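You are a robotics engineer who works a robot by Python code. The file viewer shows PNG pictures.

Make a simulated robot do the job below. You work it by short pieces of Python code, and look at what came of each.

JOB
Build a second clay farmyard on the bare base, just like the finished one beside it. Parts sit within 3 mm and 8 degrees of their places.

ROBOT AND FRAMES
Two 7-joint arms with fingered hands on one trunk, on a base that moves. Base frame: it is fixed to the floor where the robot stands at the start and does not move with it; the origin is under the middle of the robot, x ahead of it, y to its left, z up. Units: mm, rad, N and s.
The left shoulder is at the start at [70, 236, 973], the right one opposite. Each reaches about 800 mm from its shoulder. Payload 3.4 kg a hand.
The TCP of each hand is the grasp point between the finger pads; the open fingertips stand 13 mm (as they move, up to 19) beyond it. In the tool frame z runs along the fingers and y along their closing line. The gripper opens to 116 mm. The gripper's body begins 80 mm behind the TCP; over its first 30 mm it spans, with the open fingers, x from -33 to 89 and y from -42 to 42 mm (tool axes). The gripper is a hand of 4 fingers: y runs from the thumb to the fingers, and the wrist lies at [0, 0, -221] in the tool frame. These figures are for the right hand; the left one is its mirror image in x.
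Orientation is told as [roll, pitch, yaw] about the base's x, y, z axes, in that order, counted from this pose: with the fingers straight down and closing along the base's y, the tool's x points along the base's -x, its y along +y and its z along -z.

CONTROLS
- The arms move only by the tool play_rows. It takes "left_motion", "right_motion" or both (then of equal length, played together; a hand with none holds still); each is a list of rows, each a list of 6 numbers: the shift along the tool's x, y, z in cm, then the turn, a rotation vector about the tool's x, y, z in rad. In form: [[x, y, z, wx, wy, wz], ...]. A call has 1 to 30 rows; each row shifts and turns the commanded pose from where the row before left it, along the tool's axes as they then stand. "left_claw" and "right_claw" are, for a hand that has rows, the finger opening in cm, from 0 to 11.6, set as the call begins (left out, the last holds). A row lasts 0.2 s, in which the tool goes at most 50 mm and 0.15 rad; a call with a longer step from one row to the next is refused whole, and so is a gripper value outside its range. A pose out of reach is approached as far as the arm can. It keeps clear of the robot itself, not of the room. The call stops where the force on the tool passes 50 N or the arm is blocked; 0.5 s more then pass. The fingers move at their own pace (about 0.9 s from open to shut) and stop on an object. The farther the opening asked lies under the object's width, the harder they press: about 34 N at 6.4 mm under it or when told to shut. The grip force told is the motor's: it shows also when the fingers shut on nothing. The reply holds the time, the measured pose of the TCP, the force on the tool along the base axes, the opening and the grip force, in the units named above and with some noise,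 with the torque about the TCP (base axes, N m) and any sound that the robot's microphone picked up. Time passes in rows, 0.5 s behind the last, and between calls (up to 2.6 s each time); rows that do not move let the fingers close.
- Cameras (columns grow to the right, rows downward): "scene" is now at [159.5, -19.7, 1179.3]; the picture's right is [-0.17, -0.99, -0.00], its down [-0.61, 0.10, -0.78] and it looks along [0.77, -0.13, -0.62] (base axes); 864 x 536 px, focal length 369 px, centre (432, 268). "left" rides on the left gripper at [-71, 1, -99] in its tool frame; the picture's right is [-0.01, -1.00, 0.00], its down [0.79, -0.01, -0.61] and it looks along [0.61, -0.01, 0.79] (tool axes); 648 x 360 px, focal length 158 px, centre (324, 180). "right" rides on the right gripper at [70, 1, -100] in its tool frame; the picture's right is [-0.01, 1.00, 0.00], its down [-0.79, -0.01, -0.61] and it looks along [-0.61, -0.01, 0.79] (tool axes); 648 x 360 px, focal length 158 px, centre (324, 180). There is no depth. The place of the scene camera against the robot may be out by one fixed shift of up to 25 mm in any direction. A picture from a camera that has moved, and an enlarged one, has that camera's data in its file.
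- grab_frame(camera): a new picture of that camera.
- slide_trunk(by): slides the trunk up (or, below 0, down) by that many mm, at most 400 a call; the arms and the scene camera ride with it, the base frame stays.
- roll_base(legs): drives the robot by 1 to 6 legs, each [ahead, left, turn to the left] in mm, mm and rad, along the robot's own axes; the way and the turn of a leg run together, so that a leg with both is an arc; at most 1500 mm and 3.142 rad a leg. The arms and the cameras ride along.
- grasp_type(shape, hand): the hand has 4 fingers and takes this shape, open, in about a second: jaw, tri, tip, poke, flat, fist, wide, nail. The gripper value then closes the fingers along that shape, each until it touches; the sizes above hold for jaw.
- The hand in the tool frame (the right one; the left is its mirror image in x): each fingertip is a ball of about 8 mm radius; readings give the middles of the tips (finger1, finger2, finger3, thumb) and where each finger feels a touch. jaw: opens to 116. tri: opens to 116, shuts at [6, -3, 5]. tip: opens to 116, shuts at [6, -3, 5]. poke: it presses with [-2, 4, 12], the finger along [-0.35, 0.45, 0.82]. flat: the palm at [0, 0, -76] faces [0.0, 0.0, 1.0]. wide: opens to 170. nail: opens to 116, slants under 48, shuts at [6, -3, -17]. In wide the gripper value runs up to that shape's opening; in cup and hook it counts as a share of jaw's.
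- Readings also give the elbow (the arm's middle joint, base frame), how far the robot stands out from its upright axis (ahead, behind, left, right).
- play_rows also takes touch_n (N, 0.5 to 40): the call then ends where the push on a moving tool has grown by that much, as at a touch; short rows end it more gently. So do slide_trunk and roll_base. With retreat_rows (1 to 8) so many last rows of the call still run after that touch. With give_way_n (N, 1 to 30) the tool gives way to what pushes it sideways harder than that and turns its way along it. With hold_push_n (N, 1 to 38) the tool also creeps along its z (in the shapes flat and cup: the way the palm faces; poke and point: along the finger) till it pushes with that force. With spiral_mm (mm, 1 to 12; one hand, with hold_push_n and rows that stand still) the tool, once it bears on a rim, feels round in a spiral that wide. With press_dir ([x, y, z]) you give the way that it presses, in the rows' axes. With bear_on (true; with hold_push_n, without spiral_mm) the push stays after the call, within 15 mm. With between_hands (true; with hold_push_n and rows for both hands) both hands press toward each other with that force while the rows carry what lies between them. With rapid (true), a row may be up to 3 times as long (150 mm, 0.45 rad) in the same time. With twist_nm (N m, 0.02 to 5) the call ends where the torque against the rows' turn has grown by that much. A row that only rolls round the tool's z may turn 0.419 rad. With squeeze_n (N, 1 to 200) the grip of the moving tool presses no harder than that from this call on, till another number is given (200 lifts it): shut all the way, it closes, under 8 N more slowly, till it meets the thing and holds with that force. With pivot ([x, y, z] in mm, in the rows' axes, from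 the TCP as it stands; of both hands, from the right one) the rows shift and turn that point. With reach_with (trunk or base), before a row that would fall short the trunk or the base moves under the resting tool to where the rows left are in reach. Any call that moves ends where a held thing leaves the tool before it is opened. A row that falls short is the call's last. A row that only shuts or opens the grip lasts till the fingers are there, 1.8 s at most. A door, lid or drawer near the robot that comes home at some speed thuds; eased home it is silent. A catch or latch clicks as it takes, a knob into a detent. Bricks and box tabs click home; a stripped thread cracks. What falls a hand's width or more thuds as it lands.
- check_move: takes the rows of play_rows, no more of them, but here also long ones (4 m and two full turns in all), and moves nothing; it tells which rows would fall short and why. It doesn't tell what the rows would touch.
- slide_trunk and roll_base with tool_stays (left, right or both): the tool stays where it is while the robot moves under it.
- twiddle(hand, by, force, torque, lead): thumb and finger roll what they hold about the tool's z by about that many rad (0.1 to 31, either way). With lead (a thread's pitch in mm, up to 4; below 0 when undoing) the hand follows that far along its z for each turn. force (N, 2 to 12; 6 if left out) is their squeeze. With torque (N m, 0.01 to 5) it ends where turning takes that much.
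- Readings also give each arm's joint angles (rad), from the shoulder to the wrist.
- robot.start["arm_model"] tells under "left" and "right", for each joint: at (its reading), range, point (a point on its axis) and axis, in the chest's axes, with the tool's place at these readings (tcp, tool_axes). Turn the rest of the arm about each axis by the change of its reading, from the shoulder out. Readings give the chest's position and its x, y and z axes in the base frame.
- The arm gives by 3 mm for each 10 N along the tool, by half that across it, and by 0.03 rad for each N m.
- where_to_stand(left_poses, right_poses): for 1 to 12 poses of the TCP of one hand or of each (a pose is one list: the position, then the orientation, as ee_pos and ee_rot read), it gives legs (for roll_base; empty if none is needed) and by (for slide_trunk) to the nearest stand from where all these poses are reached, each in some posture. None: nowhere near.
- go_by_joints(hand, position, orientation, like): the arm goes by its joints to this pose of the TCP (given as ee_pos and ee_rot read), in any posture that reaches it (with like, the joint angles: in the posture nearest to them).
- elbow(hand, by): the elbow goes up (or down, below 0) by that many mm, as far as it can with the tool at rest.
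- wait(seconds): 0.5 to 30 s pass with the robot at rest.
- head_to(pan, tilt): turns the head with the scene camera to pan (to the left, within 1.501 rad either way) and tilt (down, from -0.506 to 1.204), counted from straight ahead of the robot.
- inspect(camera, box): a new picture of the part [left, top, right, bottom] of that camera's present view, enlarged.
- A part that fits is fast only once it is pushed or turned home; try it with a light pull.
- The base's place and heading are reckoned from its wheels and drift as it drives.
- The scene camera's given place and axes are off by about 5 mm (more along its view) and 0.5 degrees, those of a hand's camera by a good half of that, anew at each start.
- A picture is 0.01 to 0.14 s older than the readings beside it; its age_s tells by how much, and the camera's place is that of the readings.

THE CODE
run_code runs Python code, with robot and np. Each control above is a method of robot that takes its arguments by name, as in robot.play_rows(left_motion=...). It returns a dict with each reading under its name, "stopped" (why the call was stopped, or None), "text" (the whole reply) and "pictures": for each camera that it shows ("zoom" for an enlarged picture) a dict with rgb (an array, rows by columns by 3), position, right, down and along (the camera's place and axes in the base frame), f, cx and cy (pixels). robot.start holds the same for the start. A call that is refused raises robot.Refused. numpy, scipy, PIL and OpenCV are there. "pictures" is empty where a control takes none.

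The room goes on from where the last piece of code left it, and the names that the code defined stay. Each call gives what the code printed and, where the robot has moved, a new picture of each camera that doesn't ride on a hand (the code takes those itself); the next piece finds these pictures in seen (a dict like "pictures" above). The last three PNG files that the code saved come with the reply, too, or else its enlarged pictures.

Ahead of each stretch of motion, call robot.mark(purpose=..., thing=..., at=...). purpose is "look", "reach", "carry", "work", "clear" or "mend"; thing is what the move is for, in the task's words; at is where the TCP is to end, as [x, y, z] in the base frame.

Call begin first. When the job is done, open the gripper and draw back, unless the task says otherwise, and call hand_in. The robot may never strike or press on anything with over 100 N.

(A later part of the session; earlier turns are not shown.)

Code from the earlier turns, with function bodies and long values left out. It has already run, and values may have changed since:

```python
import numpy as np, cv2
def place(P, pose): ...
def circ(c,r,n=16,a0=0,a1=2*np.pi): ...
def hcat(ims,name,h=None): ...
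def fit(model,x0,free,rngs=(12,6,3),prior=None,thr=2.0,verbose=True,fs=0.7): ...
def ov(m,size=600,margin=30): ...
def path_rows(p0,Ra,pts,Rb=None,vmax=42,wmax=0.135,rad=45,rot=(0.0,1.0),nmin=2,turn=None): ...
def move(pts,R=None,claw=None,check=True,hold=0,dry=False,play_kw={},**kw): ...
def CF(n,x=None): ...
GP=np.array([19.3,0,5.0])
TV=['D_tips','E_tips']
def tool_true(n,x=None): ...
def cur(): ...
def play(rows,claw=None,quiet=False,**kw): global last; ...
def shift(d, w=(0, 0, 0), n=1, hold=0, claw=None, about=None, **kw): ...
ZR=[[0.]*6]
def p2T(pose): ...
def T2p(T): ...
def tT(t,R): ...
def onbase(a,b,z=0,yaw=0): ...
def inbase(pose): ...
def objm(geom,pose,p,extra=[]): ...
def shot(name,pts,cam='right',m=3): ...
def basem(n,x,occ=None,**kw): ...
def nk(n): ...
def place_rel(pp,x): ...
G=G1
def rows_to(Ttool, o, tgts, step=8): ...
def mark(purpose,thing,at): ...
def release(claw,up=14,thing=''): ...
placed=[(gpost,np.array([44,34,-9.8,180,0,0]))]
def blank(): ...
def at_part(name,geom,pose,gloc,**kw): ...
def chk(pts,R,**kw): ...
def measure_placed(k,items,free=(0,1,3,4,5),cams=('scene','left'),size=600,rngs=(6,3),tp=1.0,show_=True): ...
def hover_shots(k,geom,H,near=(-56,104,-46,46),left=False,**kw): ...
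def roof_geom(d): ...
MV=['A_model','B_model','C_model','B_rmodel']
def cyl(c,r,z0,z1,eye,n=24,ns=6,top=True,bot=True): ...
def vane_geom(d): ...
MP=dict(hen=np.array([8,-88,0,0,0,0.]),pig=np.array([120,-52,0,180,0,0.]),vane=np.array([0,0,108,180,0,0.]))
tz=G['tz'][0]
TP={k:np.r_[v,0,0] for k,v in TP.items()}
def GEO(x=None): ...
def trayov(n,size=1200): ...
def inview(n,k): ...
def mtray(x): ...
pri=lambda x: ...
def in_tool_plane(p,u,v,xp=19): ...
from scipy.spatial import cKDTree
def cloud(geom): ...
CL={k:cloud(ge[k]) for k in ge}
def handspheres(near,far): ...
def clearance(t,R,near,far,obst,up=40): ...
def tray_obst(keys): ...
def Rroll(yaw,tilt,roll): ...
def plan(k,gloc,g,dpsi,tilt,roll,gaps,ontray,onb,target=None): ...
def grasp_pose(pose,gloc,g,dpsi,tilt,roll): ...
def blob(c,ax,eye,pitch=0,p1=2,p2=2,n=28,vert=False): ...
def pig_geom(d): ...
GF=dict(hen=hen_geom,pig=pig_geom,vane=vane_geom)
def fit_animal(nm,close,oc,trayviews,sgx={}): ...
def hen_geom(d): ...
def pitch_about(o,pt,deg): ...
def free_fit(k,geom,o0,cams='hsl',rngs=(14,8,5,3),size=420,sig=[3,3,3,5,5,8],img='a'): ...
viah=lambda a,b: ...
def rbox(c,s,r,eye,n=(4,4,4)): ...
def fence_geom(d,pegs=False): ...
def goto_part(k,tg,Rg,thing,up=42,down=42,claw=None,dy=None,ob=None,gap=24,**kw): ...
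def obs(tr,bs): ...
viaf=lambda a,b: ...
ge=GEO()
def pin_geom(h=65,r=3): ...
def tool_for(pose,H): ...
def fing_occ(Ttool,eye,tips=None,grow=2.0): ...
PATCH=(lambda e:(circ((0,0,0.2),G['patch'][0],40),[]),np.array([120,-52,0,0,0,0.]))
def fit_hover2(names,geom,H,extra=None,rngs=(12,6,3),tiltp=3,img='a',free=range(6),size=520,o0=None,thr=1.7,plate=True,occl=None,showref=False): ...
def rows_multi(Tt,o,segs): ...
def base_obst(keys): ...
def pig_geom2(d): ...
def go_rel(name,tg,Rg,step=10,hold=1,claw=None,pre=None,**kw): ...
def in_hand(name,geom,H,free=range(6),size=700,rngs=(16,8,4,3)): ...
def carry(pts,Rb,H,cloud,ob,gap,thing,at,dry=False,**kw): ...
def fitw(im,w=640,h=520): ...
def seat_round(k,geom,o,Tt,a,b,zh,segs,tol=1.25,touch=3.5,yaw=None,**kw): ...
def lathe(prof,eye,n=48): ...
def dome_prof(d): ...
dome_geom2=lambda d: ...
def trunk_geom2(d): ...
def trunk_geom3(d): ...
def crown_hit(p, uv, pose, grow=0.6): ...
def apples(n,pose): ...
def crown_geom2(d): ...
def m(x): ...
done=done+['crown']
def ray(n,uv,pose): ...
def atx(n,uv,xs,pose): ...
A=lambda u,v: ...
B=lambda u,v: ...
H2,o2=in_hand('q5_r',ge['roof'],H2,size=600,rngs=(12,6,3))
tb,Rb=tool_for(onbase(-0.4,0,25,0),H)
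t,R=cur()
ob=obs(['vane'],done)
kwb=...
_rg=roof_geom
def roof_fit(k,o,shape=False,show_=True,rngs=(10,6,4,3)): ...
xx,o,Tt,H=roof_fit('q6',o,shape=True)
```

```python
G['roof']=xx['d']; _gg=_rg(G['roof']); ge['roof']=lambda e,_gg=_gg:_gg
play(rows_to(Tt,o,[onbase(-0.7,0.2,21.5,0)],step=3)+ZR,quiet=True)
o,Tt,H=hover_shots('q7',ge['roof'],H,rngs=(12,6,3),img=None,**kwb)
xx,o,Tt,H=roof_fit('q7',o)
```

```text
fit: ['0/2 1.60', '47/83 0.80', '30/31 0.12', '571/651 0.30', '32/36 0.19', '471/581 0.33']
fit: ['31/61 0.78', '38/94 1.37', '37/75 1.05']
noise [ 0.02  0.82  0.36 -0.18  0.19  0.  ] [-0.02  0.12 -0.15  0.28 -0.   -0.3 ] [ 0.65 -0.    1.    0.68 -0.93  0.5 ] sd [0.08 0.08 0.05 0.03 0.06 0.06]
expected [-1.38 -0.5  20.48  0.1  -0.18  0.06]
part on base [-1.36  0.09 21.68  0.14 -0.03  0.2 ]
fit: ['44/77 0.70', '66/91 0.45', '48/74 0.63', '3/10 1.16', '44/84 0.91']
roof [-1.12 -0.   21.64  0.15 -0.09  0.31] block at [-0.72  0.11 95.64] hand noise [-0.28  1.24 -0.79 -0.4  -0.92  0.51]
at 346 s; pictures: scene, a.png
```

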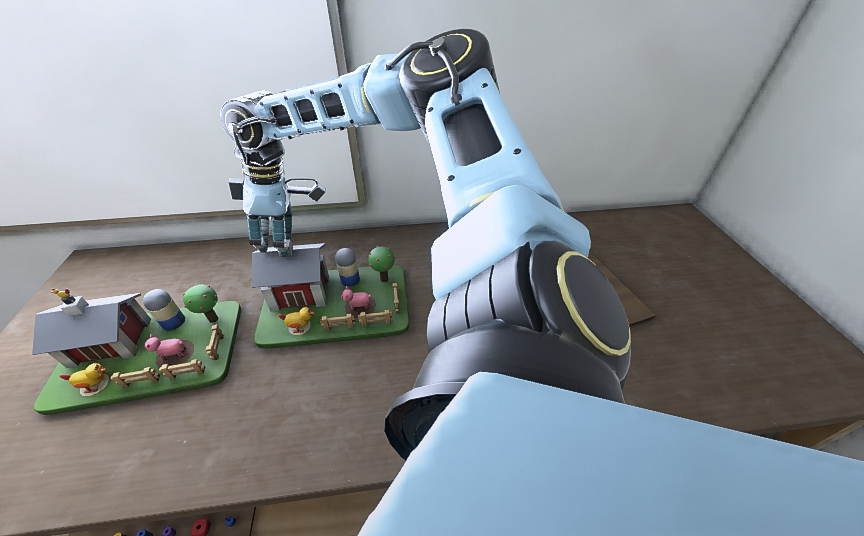

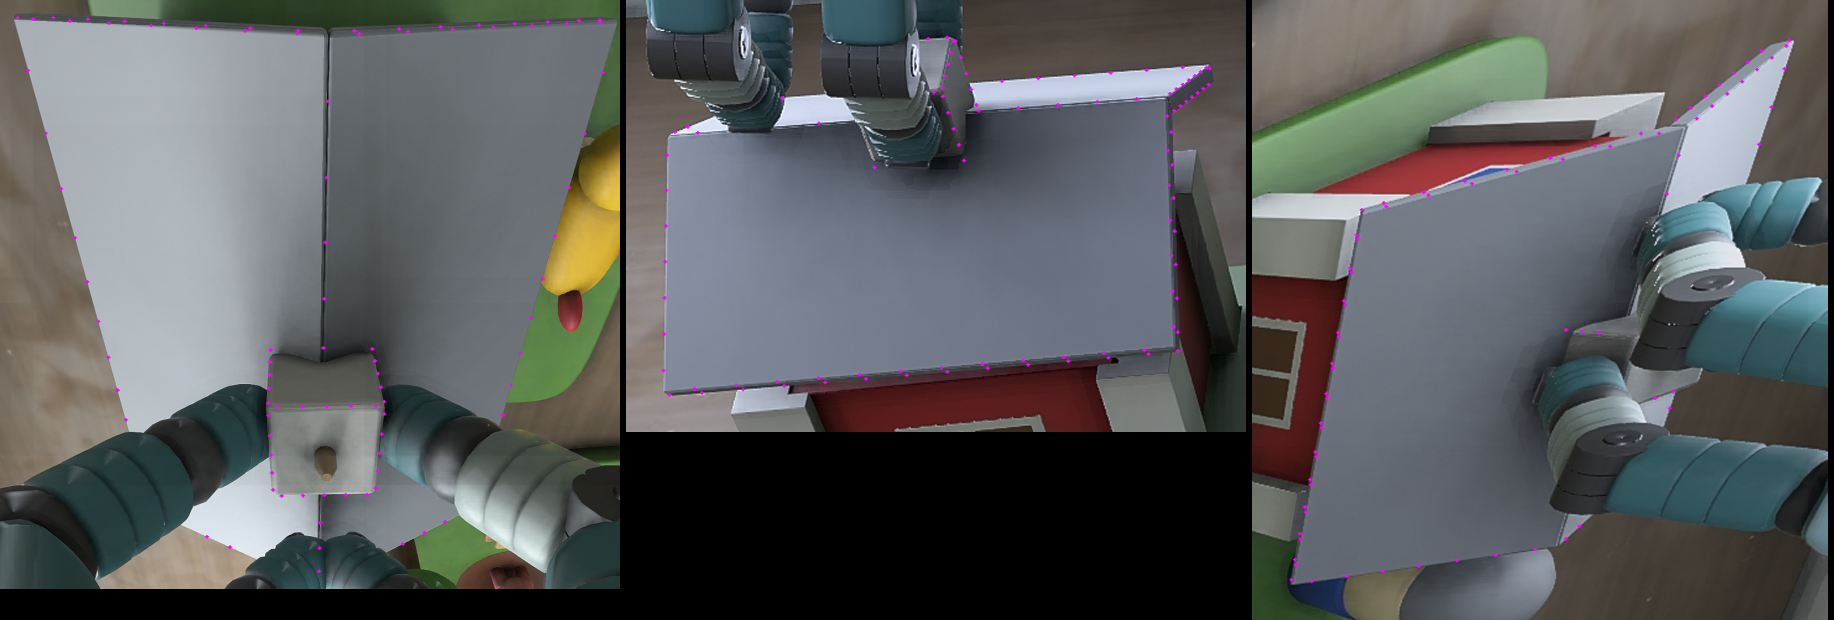

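```python
r=play(rows_to(Tt,o,[onbase(-0.6,0.1,19.5,0),onbase(-0.6,0.1,-6,0)],step=2.0),touch_n=5)
o,Tt,H=hover_shots('q8',ge['roof'],H,rngs=(16,8,4,3),img=None,**kwb)
xx,o,Tt,H=roof_fit('q8',o)
```

```text
t 349.3 stop: stopped in row 15 (right hand): the force on the tool changed by as much as was asked; the commanded pose now lies on the row's line, as far along as the tool got | pos [770.3, -38.9, 880.9] rpy [  1.26  -8.54 110.07] F [-1.3, -1.0, 0.4] T [-0.01, 0.02, -0.05] gap 10.9 grip 20.3
   q [-0.908, 1.993, 0.485, 1.3, -1.079, 1.086, 1.051] elbow [720.2, -354.2, 1199.1] chest z 1143.3
    right_fingertips: [[19.5, 15.8, 3.8], [-19.4, 5.6, 4.4], [-18.9, -3.5, 4.9], [18.2, -14.6, 3.3]]
    right_touch: [[19.2, 11.4, 3.8], -, -, [17.6, -11.1, 4.5]]
    right joints allow a turn about the tool's z of: [2.443, -4.014]
    stopped in row 15 (right hand): the force on the tool changed by as much as was asked; the commanded pose now lies on the row's line, as far along as the tool got
   cam-tcp [771.38 -37.91 879.47] [  1.4   -8.65 109.97]
fit: ['0/2 1.85', '69/116 0.83', '31/31 0.11', '520/603 0.32', '35/36 0.15', '449/562 0.34']
fit: ['28/71 1.40', '63/95 0.50', '53/76 0.61']
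noise [-0.05  0.65  0.24 -0.2   0.11 -0.27] [ 0.02  0.11 -0.25  0.23 -0.1  -0.21] [ 0.94 -0.28  1.42  0.82 -1.13  0.52] sd [0.09 0.08 0.05 0.03 0.06 0.05]
expected [ 1.35  1.11 -0.88  0.07  0.23 -0.35]
part on base [ 1.21  0.13  0.5   1.05 -0.78 -0.42]
fit: ['46/80 0.66', '62/91 0.44', '51/74 0.46', '0/2 1.69', '56/116 1.05']
roof [ 0.63  0.39  0.32  1.28 -0.76 -0.07] block at [ 0.52  1.37 74.31] hand noise [-0.48  1.09 -0.52  0.07  0.08 -0.03]
at 349 s; pictures: scene, a.png
```

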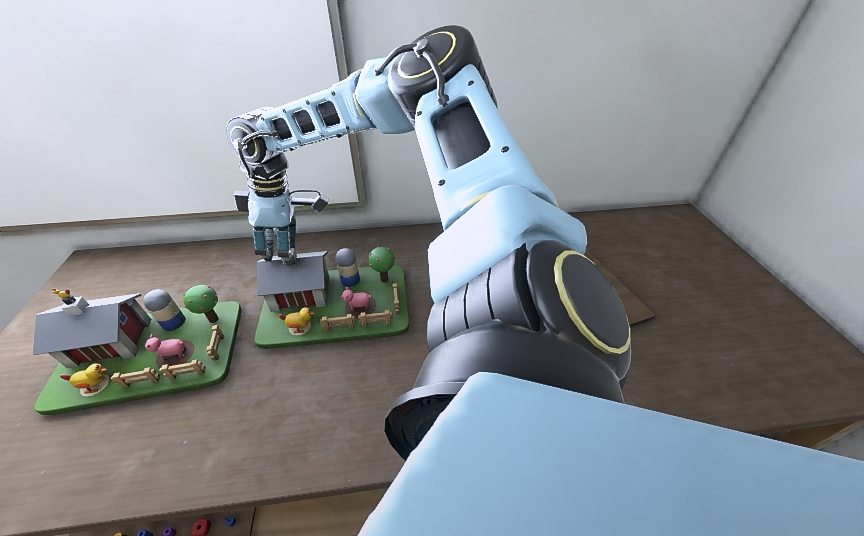

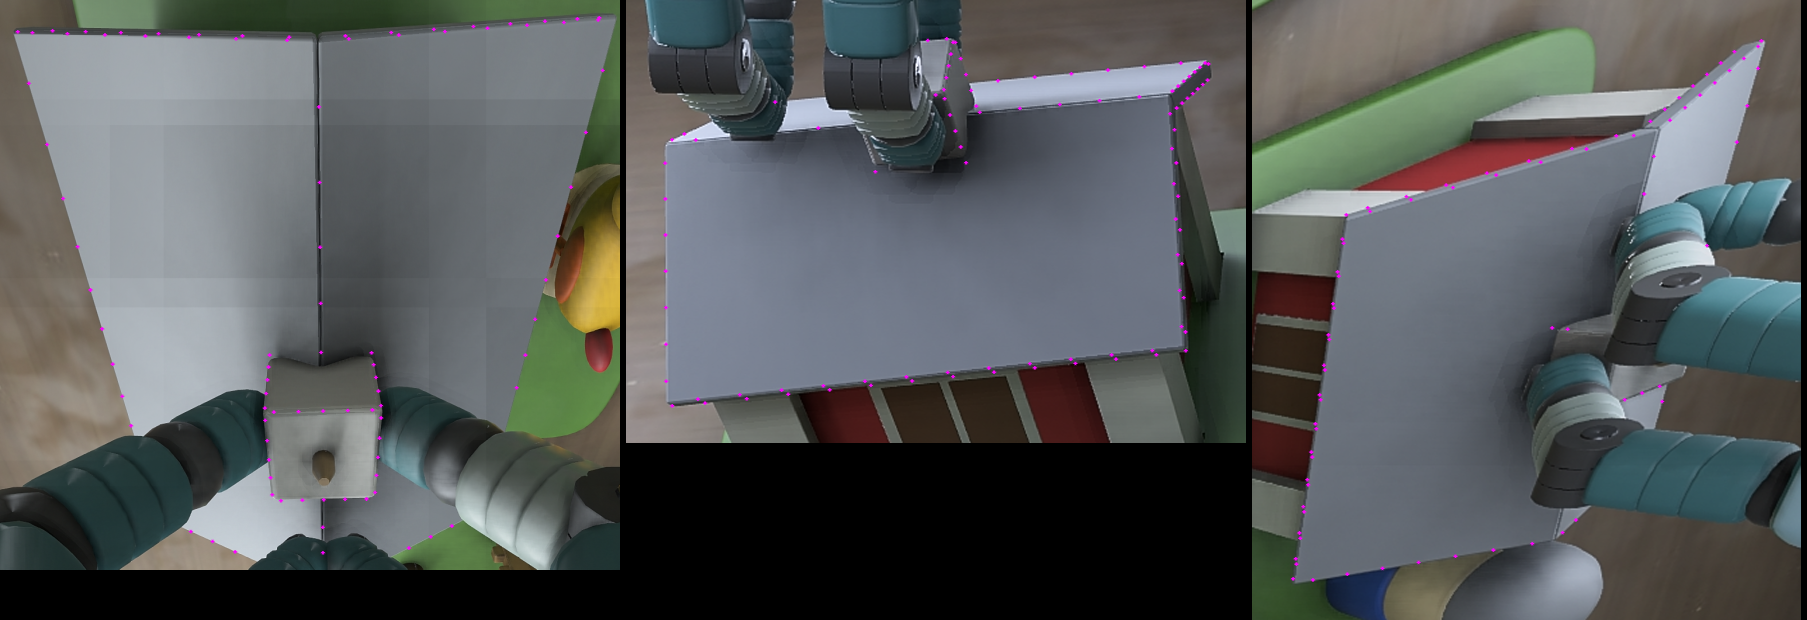

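```python
mark('work','press barn roof home',cur()[0]-[0,0,1])
r=play(rows_to(Tt,o,[onbase(0.2,0,0.2,0),onbase(0.2,0,-6.5,0)],step=1.3),touch_n=10)
o,Tt,H=hover_shots('q9',ge['roof'],H,rngs=(16,8,4,3),img=None,**kwb)
xx,o,Tt,H=roof_fit('q9',o)
```

```text
t 351.3 stop: stopped in row 7 (right hand): the force on the tool changed by as much as was asked; the commanded pose now lies on the row's line, as far along as the tool got | pos [769.7, -38.2, 879.7] rpy [  0.63  -8.71 108.52] F [-0.4, 0.2, 2.3] T [-0.02, -0.03, 0.04] gap 10.9 grip 20.4
   q [-0.888, 1.99, 0.466, 1.326, -1.1, 1.068, 1.101] elbow [720.0, -354.9, 1200.8] chest z 1143.2
    right_fingertips: [[19.5, 15.8, 3.8], [-19.4, 5.6, 4.4], [-18.9, -3.5, 4.9], [18.7, -15.5, 3.6]]
    right_touch: [[18.4, 10.9, 3.2], -, -, [19.5, -11.4, 4.1]]
    right joints allow a turn about the tool's z of: [2.443, -4.014]
    stopped in row 7 (right hand): the force on the tool changed by as much as was asked; the commanded pose now lies on the row's line, as far along as the tool got
   cam-tcp [769.38 -37.88 879.27] [  0.64  -8.72 108.59]
fit: ['0/2 2.49', '62/113 0.86', '31/31 0.09', '515/609 0.34', '33/35 0.12', '447/566 0.36']
fit: ['31/62 1.07', '39/92 1.19', '49/77 0.68']
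noise [-0.31  0.42  0.35 -0.11  0.22 -0.11] [ 0.    0.21 -0.01  0.39 -0.13 -0.22] [ 0.86 -0.42  1.49  0.77 -0.92  0.55] sd [0.08 0.08 0.06 0.03 0.06 0.06]
expected [-0.4  -0.76 -0.98 -0.2  -0.02  0.01]
part on base [ 0.46 -0.34  0.13 -0.72 -0.09 -0.15]
fit: ['42/79 0.71', '53/89 0.61', '53/76 0.43', '0/2 2.04', '54/114 1.11']
roof [ 0.63 -0.43  0.04 -0.74 -0.21 -0.07] block at [ 0.54 -0.16 74.04] hand noise [-0.62  0.69 -0.53 -0.36 -0.53  0.53]
at 351 s; pictures: scene, a.png
```

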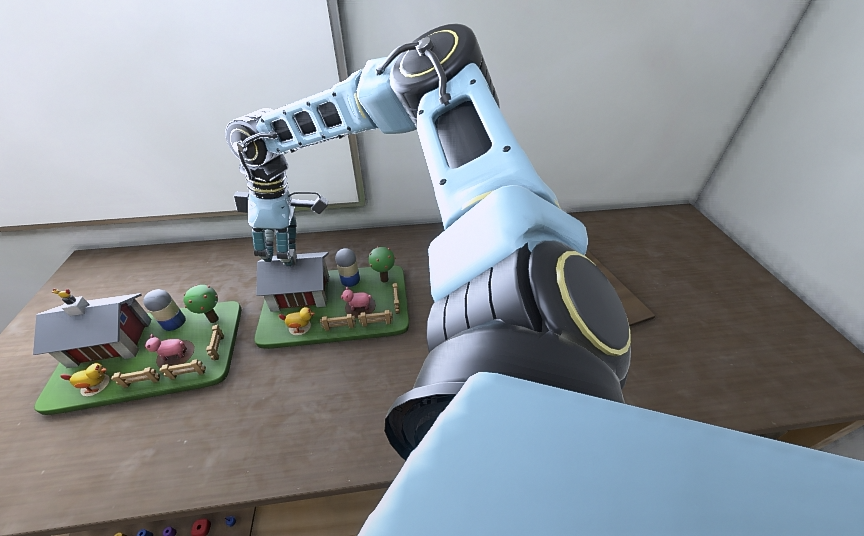

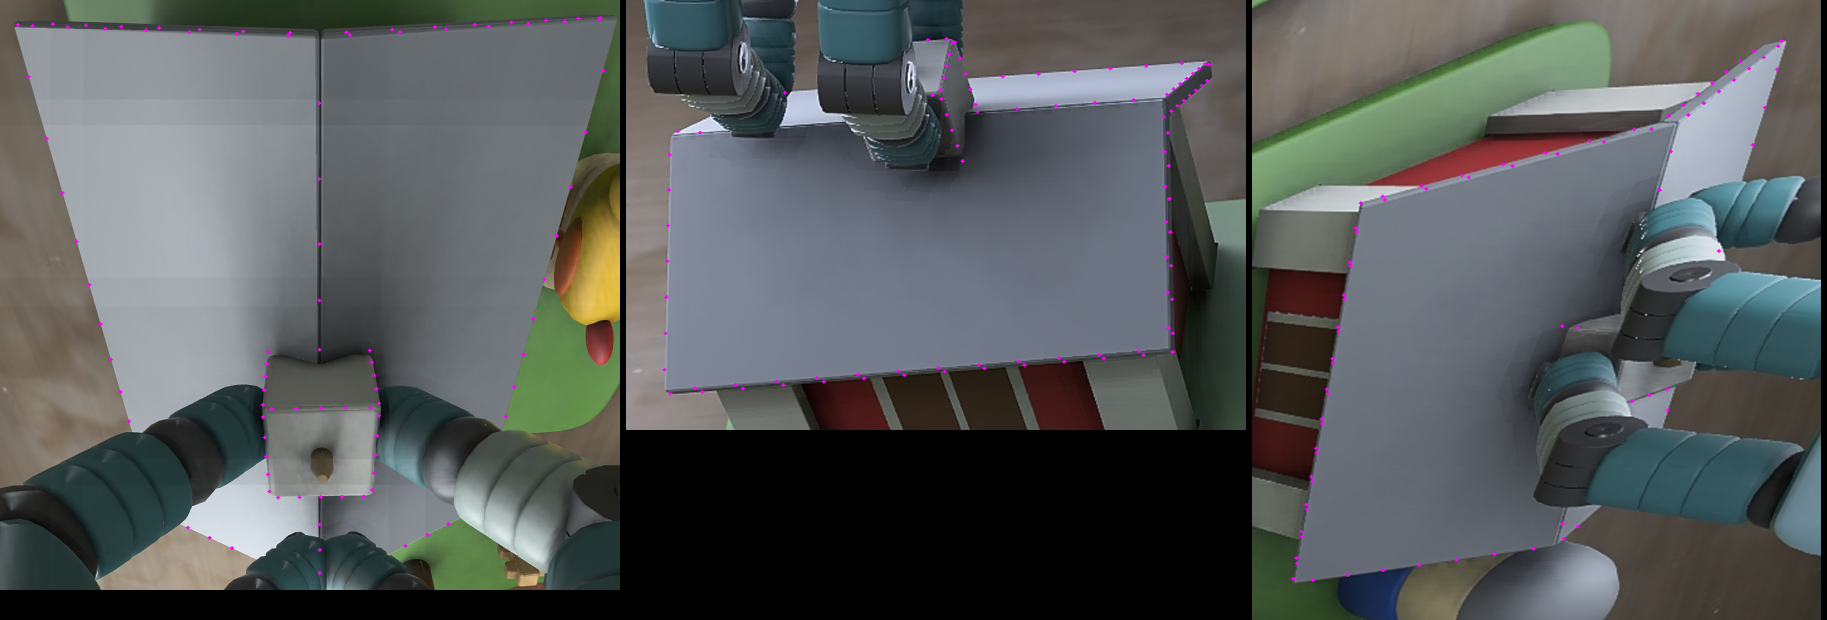

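```python
placed.append((ge['roof'],inbase(o))); done=done+['roof']
gl=[0,0,18.2]
a_=np.linspace(0,2*np.pi,60); hold_=np.concatenate([np.c_[948.2+r_*np.cos(a_),-504+r_*np.sin(a_),np.full(60,z_)] for r_,z_ in((14.5,771),(14.5,776),(14.5,781),(10,781.5),(5,781.5))])
ob=obs(['vane'],done); ob['holder']=cKDTree(hold_)
tg,Rg=grasp_pose(TP['vane'],gl,GP,0,10,0); print(tg,[clearance(tg,Rg,n_,f_,ob) for n_,f_ in((28,28),(8,0))])
t,R=cur(); print(chk([t+[0,0,34],tg+[0,0,105],tg+[1.5,0,3]],Rg,rad=[14,45],rot=(0.12,0.8),wmax=0.145))
rows,poses=path_rows(t,R,[t+[0,0,34],tg+[0,0,105],tg+[1.5,0,3]],Rg,rad=[14,45],rot=(0.12,0.8),wmax=0.145)
print([ {k:float(v) for k,v in clearance(p_,R_,32,32,ob,up=0)[0].items()} for p_,R_ in poses]); blank()
```

```text
[ 934.42 -496.82  796.39] [({'t_vane': np.float64(8.4), 'holder': np.float64(5.5)}, np.float64(779.9)), ({'t_vane': np.float64(-0.3), 'holder': np.float64(4.9)}, np.float64(779.9))]
(17, 'every row is in reach')
[{'roof': 3.8}, {}, {}, {}, {}, {}, {}, {}, {}, {}, {}, {}, {}, {}, {}, {}, {'t_vane': 10.9, 'holder': 7.6}]
at 351 s; pictures: scene, z.png
```

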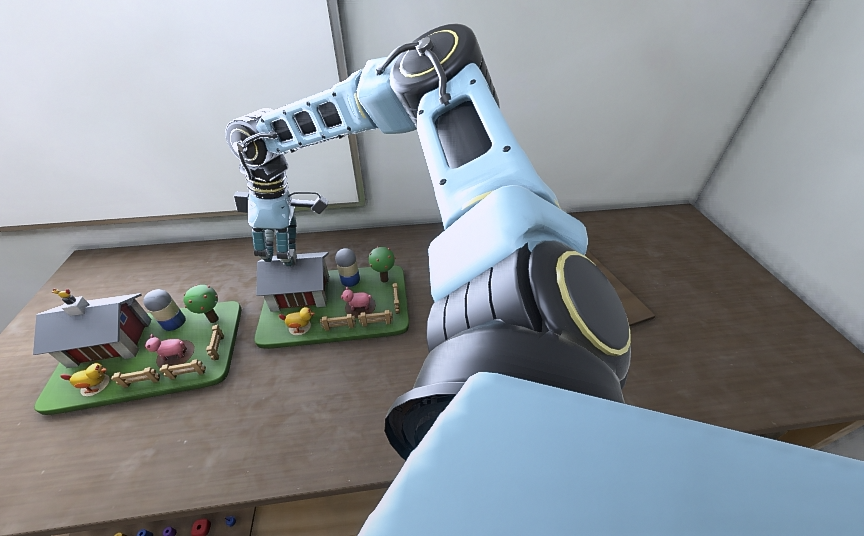

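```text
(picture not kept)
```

```python
r=release(33,up=34,thing='barn roof')
r=goto_part('vane',tg+[2,0,3],Rg,'weather vane',up=34,down=95,claw=33,gap=33,ob=ob,rad=[14,45],rot=(0.12,0.8))
e,H,o=at_part('r1_r',ge['vane'],TP['vane'],gl,size=800,rngs=(40,20,10,5,3))
ims=measure_placed('r1',[18],free=(0,1,2,3,4,5),tp=2.0); hcat(ims,'b')
```

```text
least room {'roof': 4.0, 't_vane': 11.1, 'holder': 7.6}
t 356.5 stop: None | pos [936.9, -495.6, 798.5] rpy [  0.   -10.03  32.95] F [-0.2, -1.0, -0.3] T [0.02, -0.02, -0.02] gap 33.5 grip 0.0
   q [-0.771, 0.504, 1.391, 1.539, -2.244, 1.593, 1.398] elbow [616.7, -613.9, 976.8] chest z 1143.5
    right_mean force: [0.11, 0.14, -0.14]
    right_fingertips: [[18.9, 24.3, 5.0], [-19.4, 25.4, 5.0], [-18.6, -23.8, 4.6], [19.2, -24.5, 4.3]]
    right joints allow a turn about the tool's z of: [1.92, -4.538]
   cam-tcp [ 939.89 -494.49  797.64] [ 0.03 -9.98 33.09]
fit: ['34/88 1.45']
moved by [ 1.14 -0.02 -2.22  0.57  0.    0.  ] sd [0.15 0.11 0.3  0.29]
grasp point in tool [24.73  0.47  7.57]
fit: ['31/31 0.10', '30/36 0.15']
fit: ['88/120 0.42', '95/120 0.63']
18 [ 1.08 -0.06 -0.15 -0.89  0.02 -0.21]
noise [array([ 0.01,  0.02, -0.03,  0.06, -0.04,  0.09]), array([ 0.04,  0.21,  0.44, -0.01, -0.34,  0.27])]
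at 357 s; pictures: scene, a.png, b.png
```

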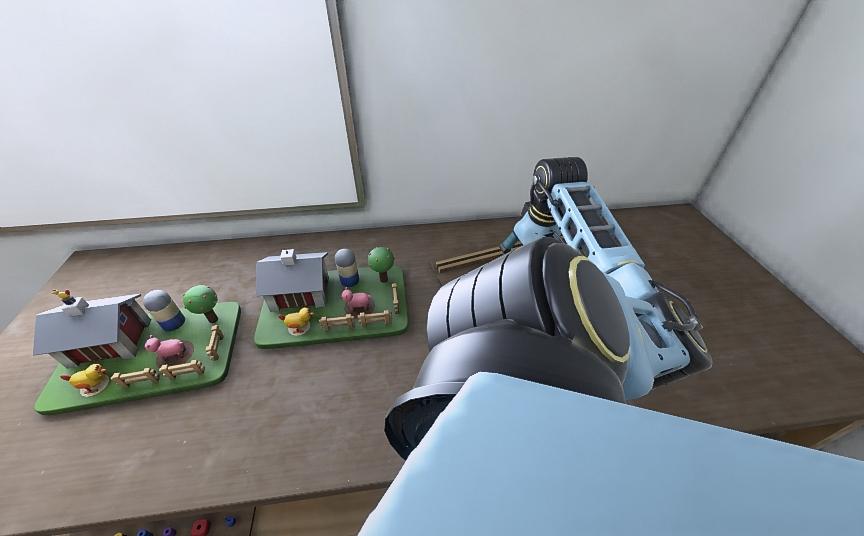

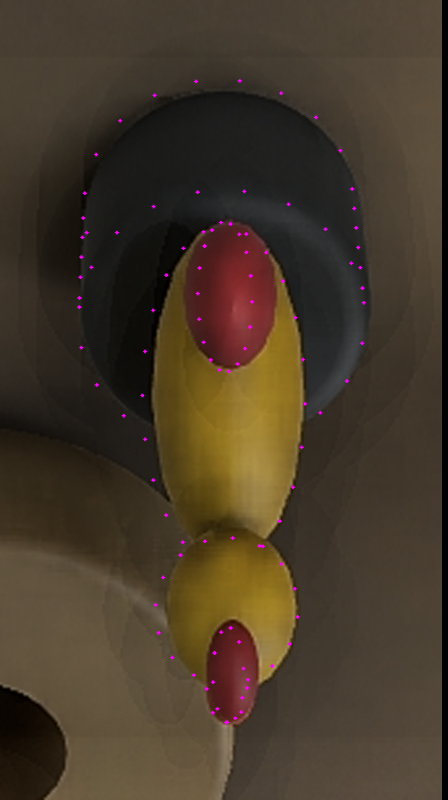

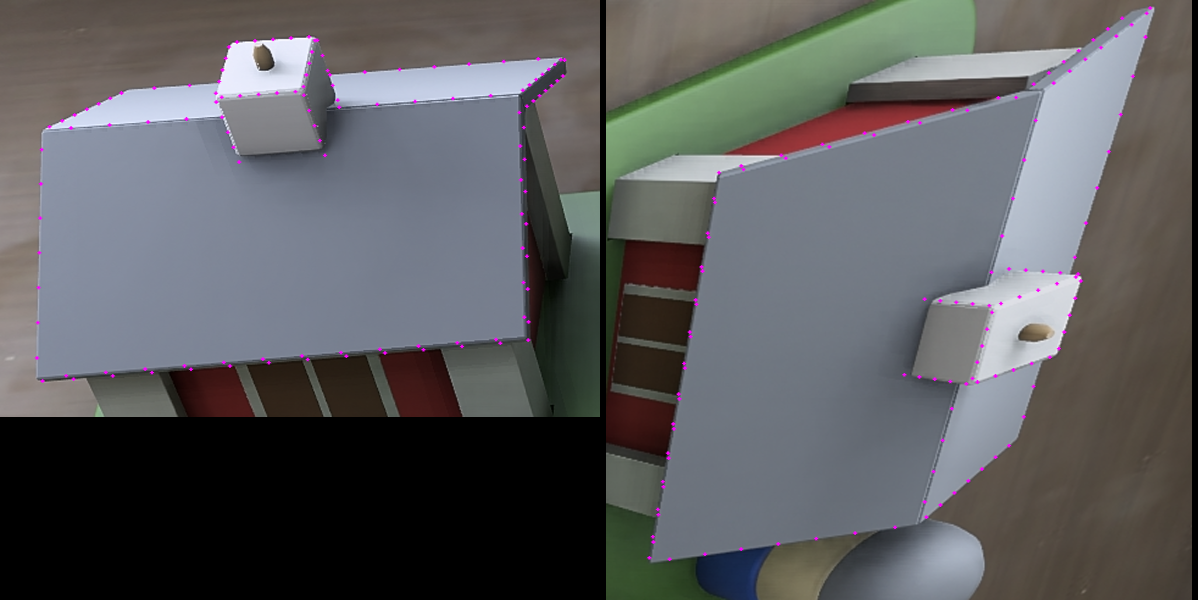

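```python
G['vane'][13]=1.9; G['vane'][23]=1.1; G['vane'][5]=3.45; G['vane'][0]=6.9
def vane_geom2(d):
    def g(e):
        e=np.array(e,float); S,F=vane_geom(np.r_[1e-3,1e-3,d[2:]])(e)
        r,h,b=d[0],d[1],1.0; a0=np.arctan2(e[1],e[0]); S1,F1=cyl((0,0),r,b,h-b,e,n=16,ns=4,top=False,bot=False)
        el=np.arctan2(e[2]-h,np.hypot(e[0],e[1])); k=np.sin(el); c=np.cos(el)
        far=circ((0,0,h-b+b*c),r-b+b*k,10,a0+np.pi/2+.15,a0+1.5*np.pi-.15); near=circ((0,0,b-b*c),r-b+b*k,10,a0-np.pi/2+.15,a0+np.pi/2-.15)
        keep=np.linalg.norm(S[:,0],axis=1)>0.5
        return np.r_[S1,far,near,S[keep]],[f*[.9,.9,1] for f in F1]+[f for f in F if np.abs(f).max()>0.5]
    return g
GF['vane']=vane_geom2
o1=o.copy(); o1[2]=769.0
xx=fit_animal('vane','r1_r',o1,TV)
t,R=tool_true('r1_r'); print(R.T@(place(gl,xx['oc'])-t))
```

```text
fit: ['47/88 0.74', '55/91 0.69', '65/89 0.56', '63/89 0.44', '0/0 0.00', '0/0 0.00', '65/90 0.36']
[  6.87  11.5    0.02  17.65   7.89   3.43   6.5    6.24  25.23   3.22  -8.2   23.03   5.08   1.95   2.93 -62.42  10.94  25.38   1.53   1.08   6.09  30.11
   2.61   1.16   1.32] [  0.     0.   108.   178.89   0.     0.  ] [ 919.18 -506.65  769.92   32.82    0.      0.  ] [ 919.87 -506.73  768.15   33.23    0.      0.  ]
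Traceback (most recent call last):
  File "code197", line 13, in <module>
    xx=fit_animal('vane','r1_r',o1,TV)
  File "code102", line 35, in fit_animal
    x=fit(m,{nm:d0,'o':MP[nm],'ot':TP[nm],'oc':oc},{nm:None,'o':[3],'ot':[0,1,2,3],'oc':[0,1,2,3]},rngs=(12,8,5,3),prior=lambda x:np.r_[(x[nm]-d0)/sg,(x['oc'][2]-tz)/1.5]); print(x[nm],x['o'],x['ot'],x['oc']); M=m(x); hcat([ov(M[i],430,12) for i in(0,1,4,-1)],'a'); return x
                                                                                                                                                                                                                                ~~^^^^^^^^^^^^^
cv2.error: OpenCV(4.12.0) /io/opencv/modules/imgproc/src/resize.cpp:4211: error: (-215:Assertion failed) inv_scale_x > 0 in function 'resize'
at 357 s; pictures: none, as the robot has not moved
```

```python
tvs=['A_tray','D_tray','S_tray']
def m(x):
    g=vane_geom2(x['d']); return [objm(g,T2p(p2T(G['mp'])@p2T(x['o'])),CF(n)) for n in MV+['l7_mv']]+[objm(g,x['ot']+np.r_[x['e%d'%i],0,0,0],CF(n)) for i,n in enumerate(tvs)]+[objm(g,x['oc'],CF('r1_r'))]
shot('l7_mv',place([[a,b,z] for a in(-18,18) for b in(-10,10) for z in(104,144)],G['mp']),'scene')
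d0=np.array([6.87,11.5,0.02,17.65,7.89,3.43,6.5,6.24,25.23,3.22,-8.2,23.03,5.08,1.95,2.93,-62.42,10.94,25.38,1.53,1.08,6.09,30.11,2.61,1.16,1.32]); sg=np.ones(25)*0.5; sg[15]=4
x0=dict(d=d0,o=MP['vane'].copy(),ot=TP['vane'].copy(),oc=np.array([919.87,-506.73,768.15,33.23,0,0]),e0=np.zeros(3),e1=np.zeros(3),e2=np.zeros(3))
xx=fit(m,x0,dict(d=None,o=[0,1,3],ot=[3],oc=[0,1,2,3],e0=None,e1=None,e2=None),rngs=(12,8,5,3),prior=lambda x:np.r_[(x['d']-d0)/sg,x['e0']/1,x['e1']/1,x['e2']/1,(x['oc'][2]-tz+.5)/1.5,x['o'][:2]/0.3])
print(xx['d'],xx['o'],xx['ot'],xx['oc'],xx['e0'],xx['e1'],xx['e2']); M=m(xx); hcat([ov(M[i],420,12) for i in(0,4,5,6,8)],'a')
t,R=tool_true('r1_r'); print(R.T@(place(gl,xx['oc'])-t))
```

```text
fit: ['39/86 1.08', '52/91 0.70', '61/88 0.70', '63/89 0.46', '65/89 0.41', '73/91 0.49', '66/84 0.42', '58/86 0.60', '61/90 0.52']
[  6.87  11.37  -0.05  17.53   7.85   3.43   6.46   5.95  25.31   3.35  -8.16  22.73   5.25   1.97   2.88 -67.1   10.77  25.45   1.51   1.11   5.95  30.06
   2.38   1.18   1.49] [ -0.16   0.11 108.   179.68   0.     0.  ] [ 919.18 -506.65  769.92   33.21    0.      0.  ] [ 919.9  -506.7   768.22   33.31    0.      0.  ] [ 0.08  0.1  -0.42] [ 0.1   0.07 -0.17] [-0.1   0.11 -0.04]
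[25.    0.68  6.99]
at 357 s; pictures: a.png
```

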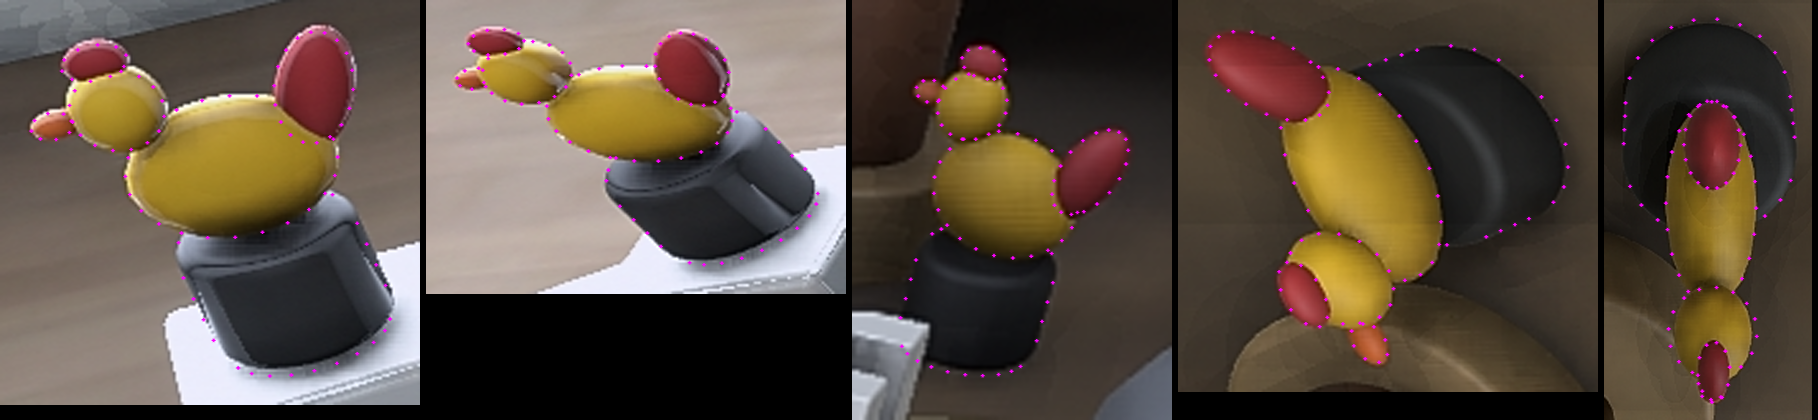

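```python
G['vane']=xx['d']; ge['vane']=vane_geom2(xx['d']); o=xx['oc']; gl=[0,0,18.0]
t,R=tool_true('r1_r'); e=R.T@(place(gl,o)-t); H=np.linalg.inv(tT(t,R))@p2T(o); dd=(e-np.array([18.9,0,4.5]))*0.85; H[:3,3]-=dd
t,R=cur(); r=shift(R@dd,n=2)
e,H,o=at_part('r2_r',ge['vane'],T2p(tT(*cur())@H),gl,rngs=(30,16,8,4,3),size=600)
```

```text
t 358.0 stop: None | pos [932.8, -498.2, 796.9] rpy [  0.   -10.03  32.95] F [-0.1, 0.1, -0.1] T [0.04, 0.02, -0.01] gap 33.5 grip 0.1
   q [-0.773, 0.483, 1.389, 1.559, -2.246, 1.59, 1.4] elbow [610.2, -615.1, 972.0] chest z 1143.5
    right_fingertips: [[18.9, 24.3, 5.0], [-19.4, 25.4, 5.0], [-18.6, -23.8, 4.6], [19.2, -24.5, 4.3]]
    right joints allow a turn about the tool's z of: [1.92, -4.538]
   cam-tcp [ 934.32 -496.1   795.92] [ 0.1  -9.9  32.97]
fit: ['58/89 0.39']
moved by [ 0.64 -0.22 -0.4  -0.06  0.    0.  ] sd [0.17 0.11 0.29 0.2 ]
grasp point in tool [19.47 -0.43  5.37]
at 358 s; pictures: scene, a.png
```

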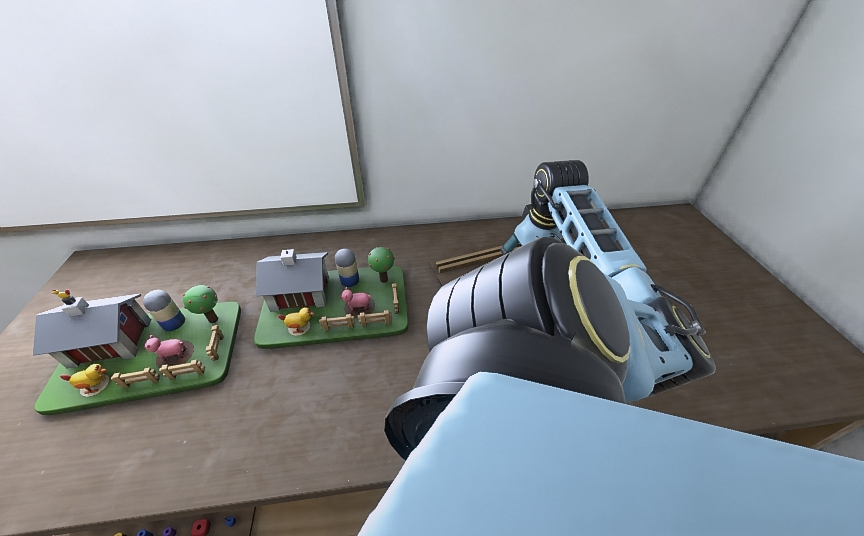

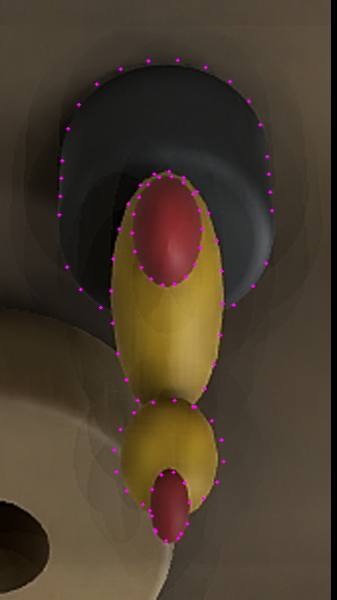

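```python
r=play(ZR*3,claw=0,squeeze_n=7.5)
H2,o2=in_hand('r3_r',ge['vane'],H,size=700,rngs=(24,12,6,3)); print(o2,(H2@np.r_[gl,1])[:3])
```

```text
t 360.1 stop: None | pos [932.9, -498.2, 796.9] rpy [  0.   -10.03  32.95] F [0.8, 0.0, 0.0] T [0.01, -0.03, -0.01] gap 2.2 grip 7.6
   q [-0.773, 0.483, 1.389, 1.559, -2.246, 1.59, 1.4] elbow [610.2, -615.1, 972.0] chest z 1143.5
    right_mean force: [-0.14, -0.12, 0.09]
    right_fingertips: [[18.7, 9.0, 3.8], [-19.0, 5.6, 3.9], [-18.8, -5.3, 4.4], [18.5, -9.1, 4.0]]
    right_touch: [[18.0, 2.2, 5.3], -, -, [18.0, -4.0, 5.5]]
    right joints allow a turn about the tool's z of: [1.92, -4.538]
   cam-tcp [ 934.43 -496.09  795.94] [ 0.11 -9.91 32.97]
fit: ['40/61 0.57']
moved by [ 0.88 -0.89  0.64  1.4  -2.97 -0.82] sd [0.16 0.13 0.31 0.26 0.18 0.3 ]
[ 920.19 -507.25  769.93   34.53   -2.89   -0.75] [19.39 -0.73  4.76]
at 360 s; pictures: scene, a.png
```

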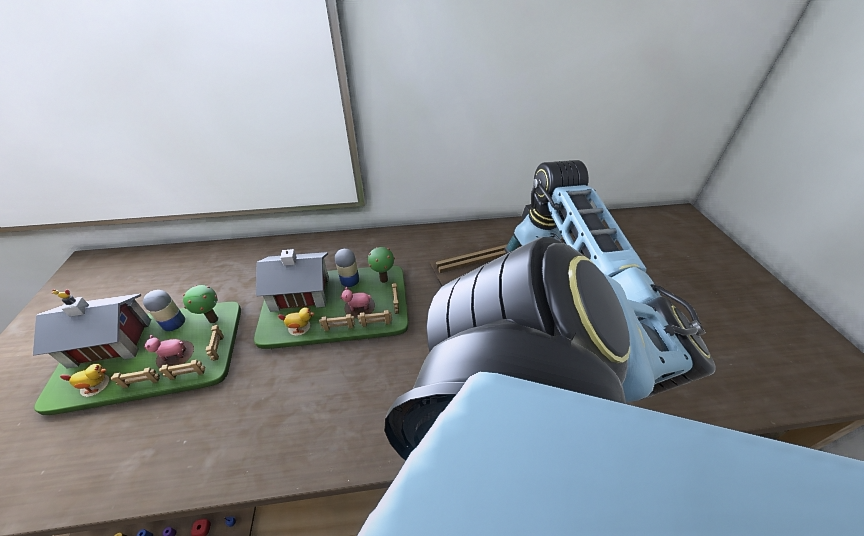

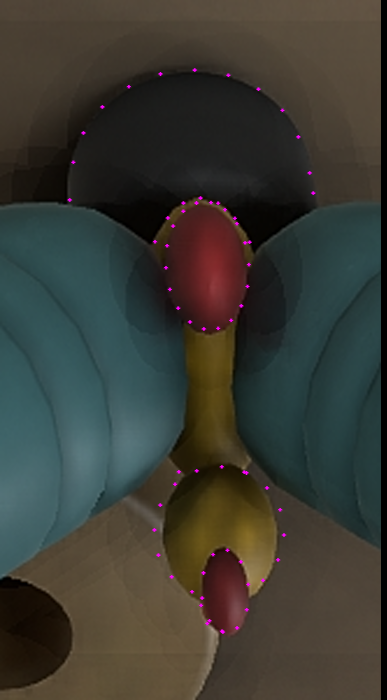

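```python
H=H2
pr=placed[18][1]; vp=place([0,0,108.],pr); print(vp)
tb,Rb=tool_for(onbase(vp[0],vp[1],124.5,180),H); t,R=cur()
ob=obs([],done)
r=carry([t+[0,0,tb[2]-t[2]-8],tb],Rb,H,CL['vane'],ob,(6,0),'weather vane',tool_for(onbase(vp[0],vp[1],108,180),H)[0],rad=[70],rot=(0.12,0.85),vmax=38,play_kw=dict(squeeze_n=11)) if False else None
pts=[t+[0,0,tb[2]-t[2]+1],tb]; kk=dict(rad=[70],rot=(0.12,0.85),vmax=38)
carry(pts,Rb,H,CL['vane'],ob,(6,0),'weather vane',tb,dry=True,**kk)
mark('carry','weather vane',tool_for(onbase(vp[0],vp[1],108,180),H)[0]); r=move(pts,Rb,hold=2,play_kw=dict(squeeze_n=11),**kk)
kwb=dict(near=(-60,130,-112,56),extra=[PATCH,placed[1],placed[2],placed[8],placed[13],placed[15],placed[17],placed[18]],left=True,occl=placed,tiltp=3,size=620)
o,Tt,H=hover_shots('r4',ge['vane'],H,rngs=(24,12,6,3),showref=True,**kwb)
```

```text
[  0.69  -0.09 107.85]
hand room {} part room {} (19, 'every row is in reach')
t 364.4 stop: None | pos [766.6, -39.4, 930.1] rpy [  2.69  -9.17 107.31] F [0.5, 0.9, -0.1] T [0.03, 0.01, -0.01] gap 1.5 grip 11.1
   q [-0.85, 1.932, 0.614, 1.316, -1.159, 1.251, 1.133] elbow [727.7, -366.9, 1201.4] chest z 1143.3
    right_mean force: [-0.38, 0.7, 0.11]
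    right_fingertips: [[18.6, 6.7, 4.7], [-19.0, 5.6, 3.9], [-18.8, -5.3, 4.4], [19.0, -8.5, 3.8]]
    right_touch: [[17.8, 1.4, 5.8], -, -, [18.0, -2.9, 5.1]]
    right joints allow a turn about the tool's z of: [1.92, -4.014]
   cam-tcp [767.26 -38.54 928.49] [  2.84  -9.16 107.35]
fit: ['0/0 0.00', '116/219 0.91', '30/31 0.14', '507/612 0.35', '33/36 0.15', '494/628 0.38']
fit: ['34/48 0.55', '14/24 0.74', '11/16 0.45']
noise [-0.74  1.07 -0.24 -0.45  0.07  1.99] [-0.28  0.27 -0.27  0.47  0.33 -0.24] [ 0.63  0.09  1.01  1.08 -0.87  0.44] sd [0.08 0.07 0.1  0.31 0.19 0.22]
expected [   0.66   -2.26  129.05 -179.97   -0.09   -0.11]
part on base [  -0.43   -1.74  128.21 -179.04   -1.63   -0.1 ]
at 364 s; pictures: scene, b.png, a.png
```

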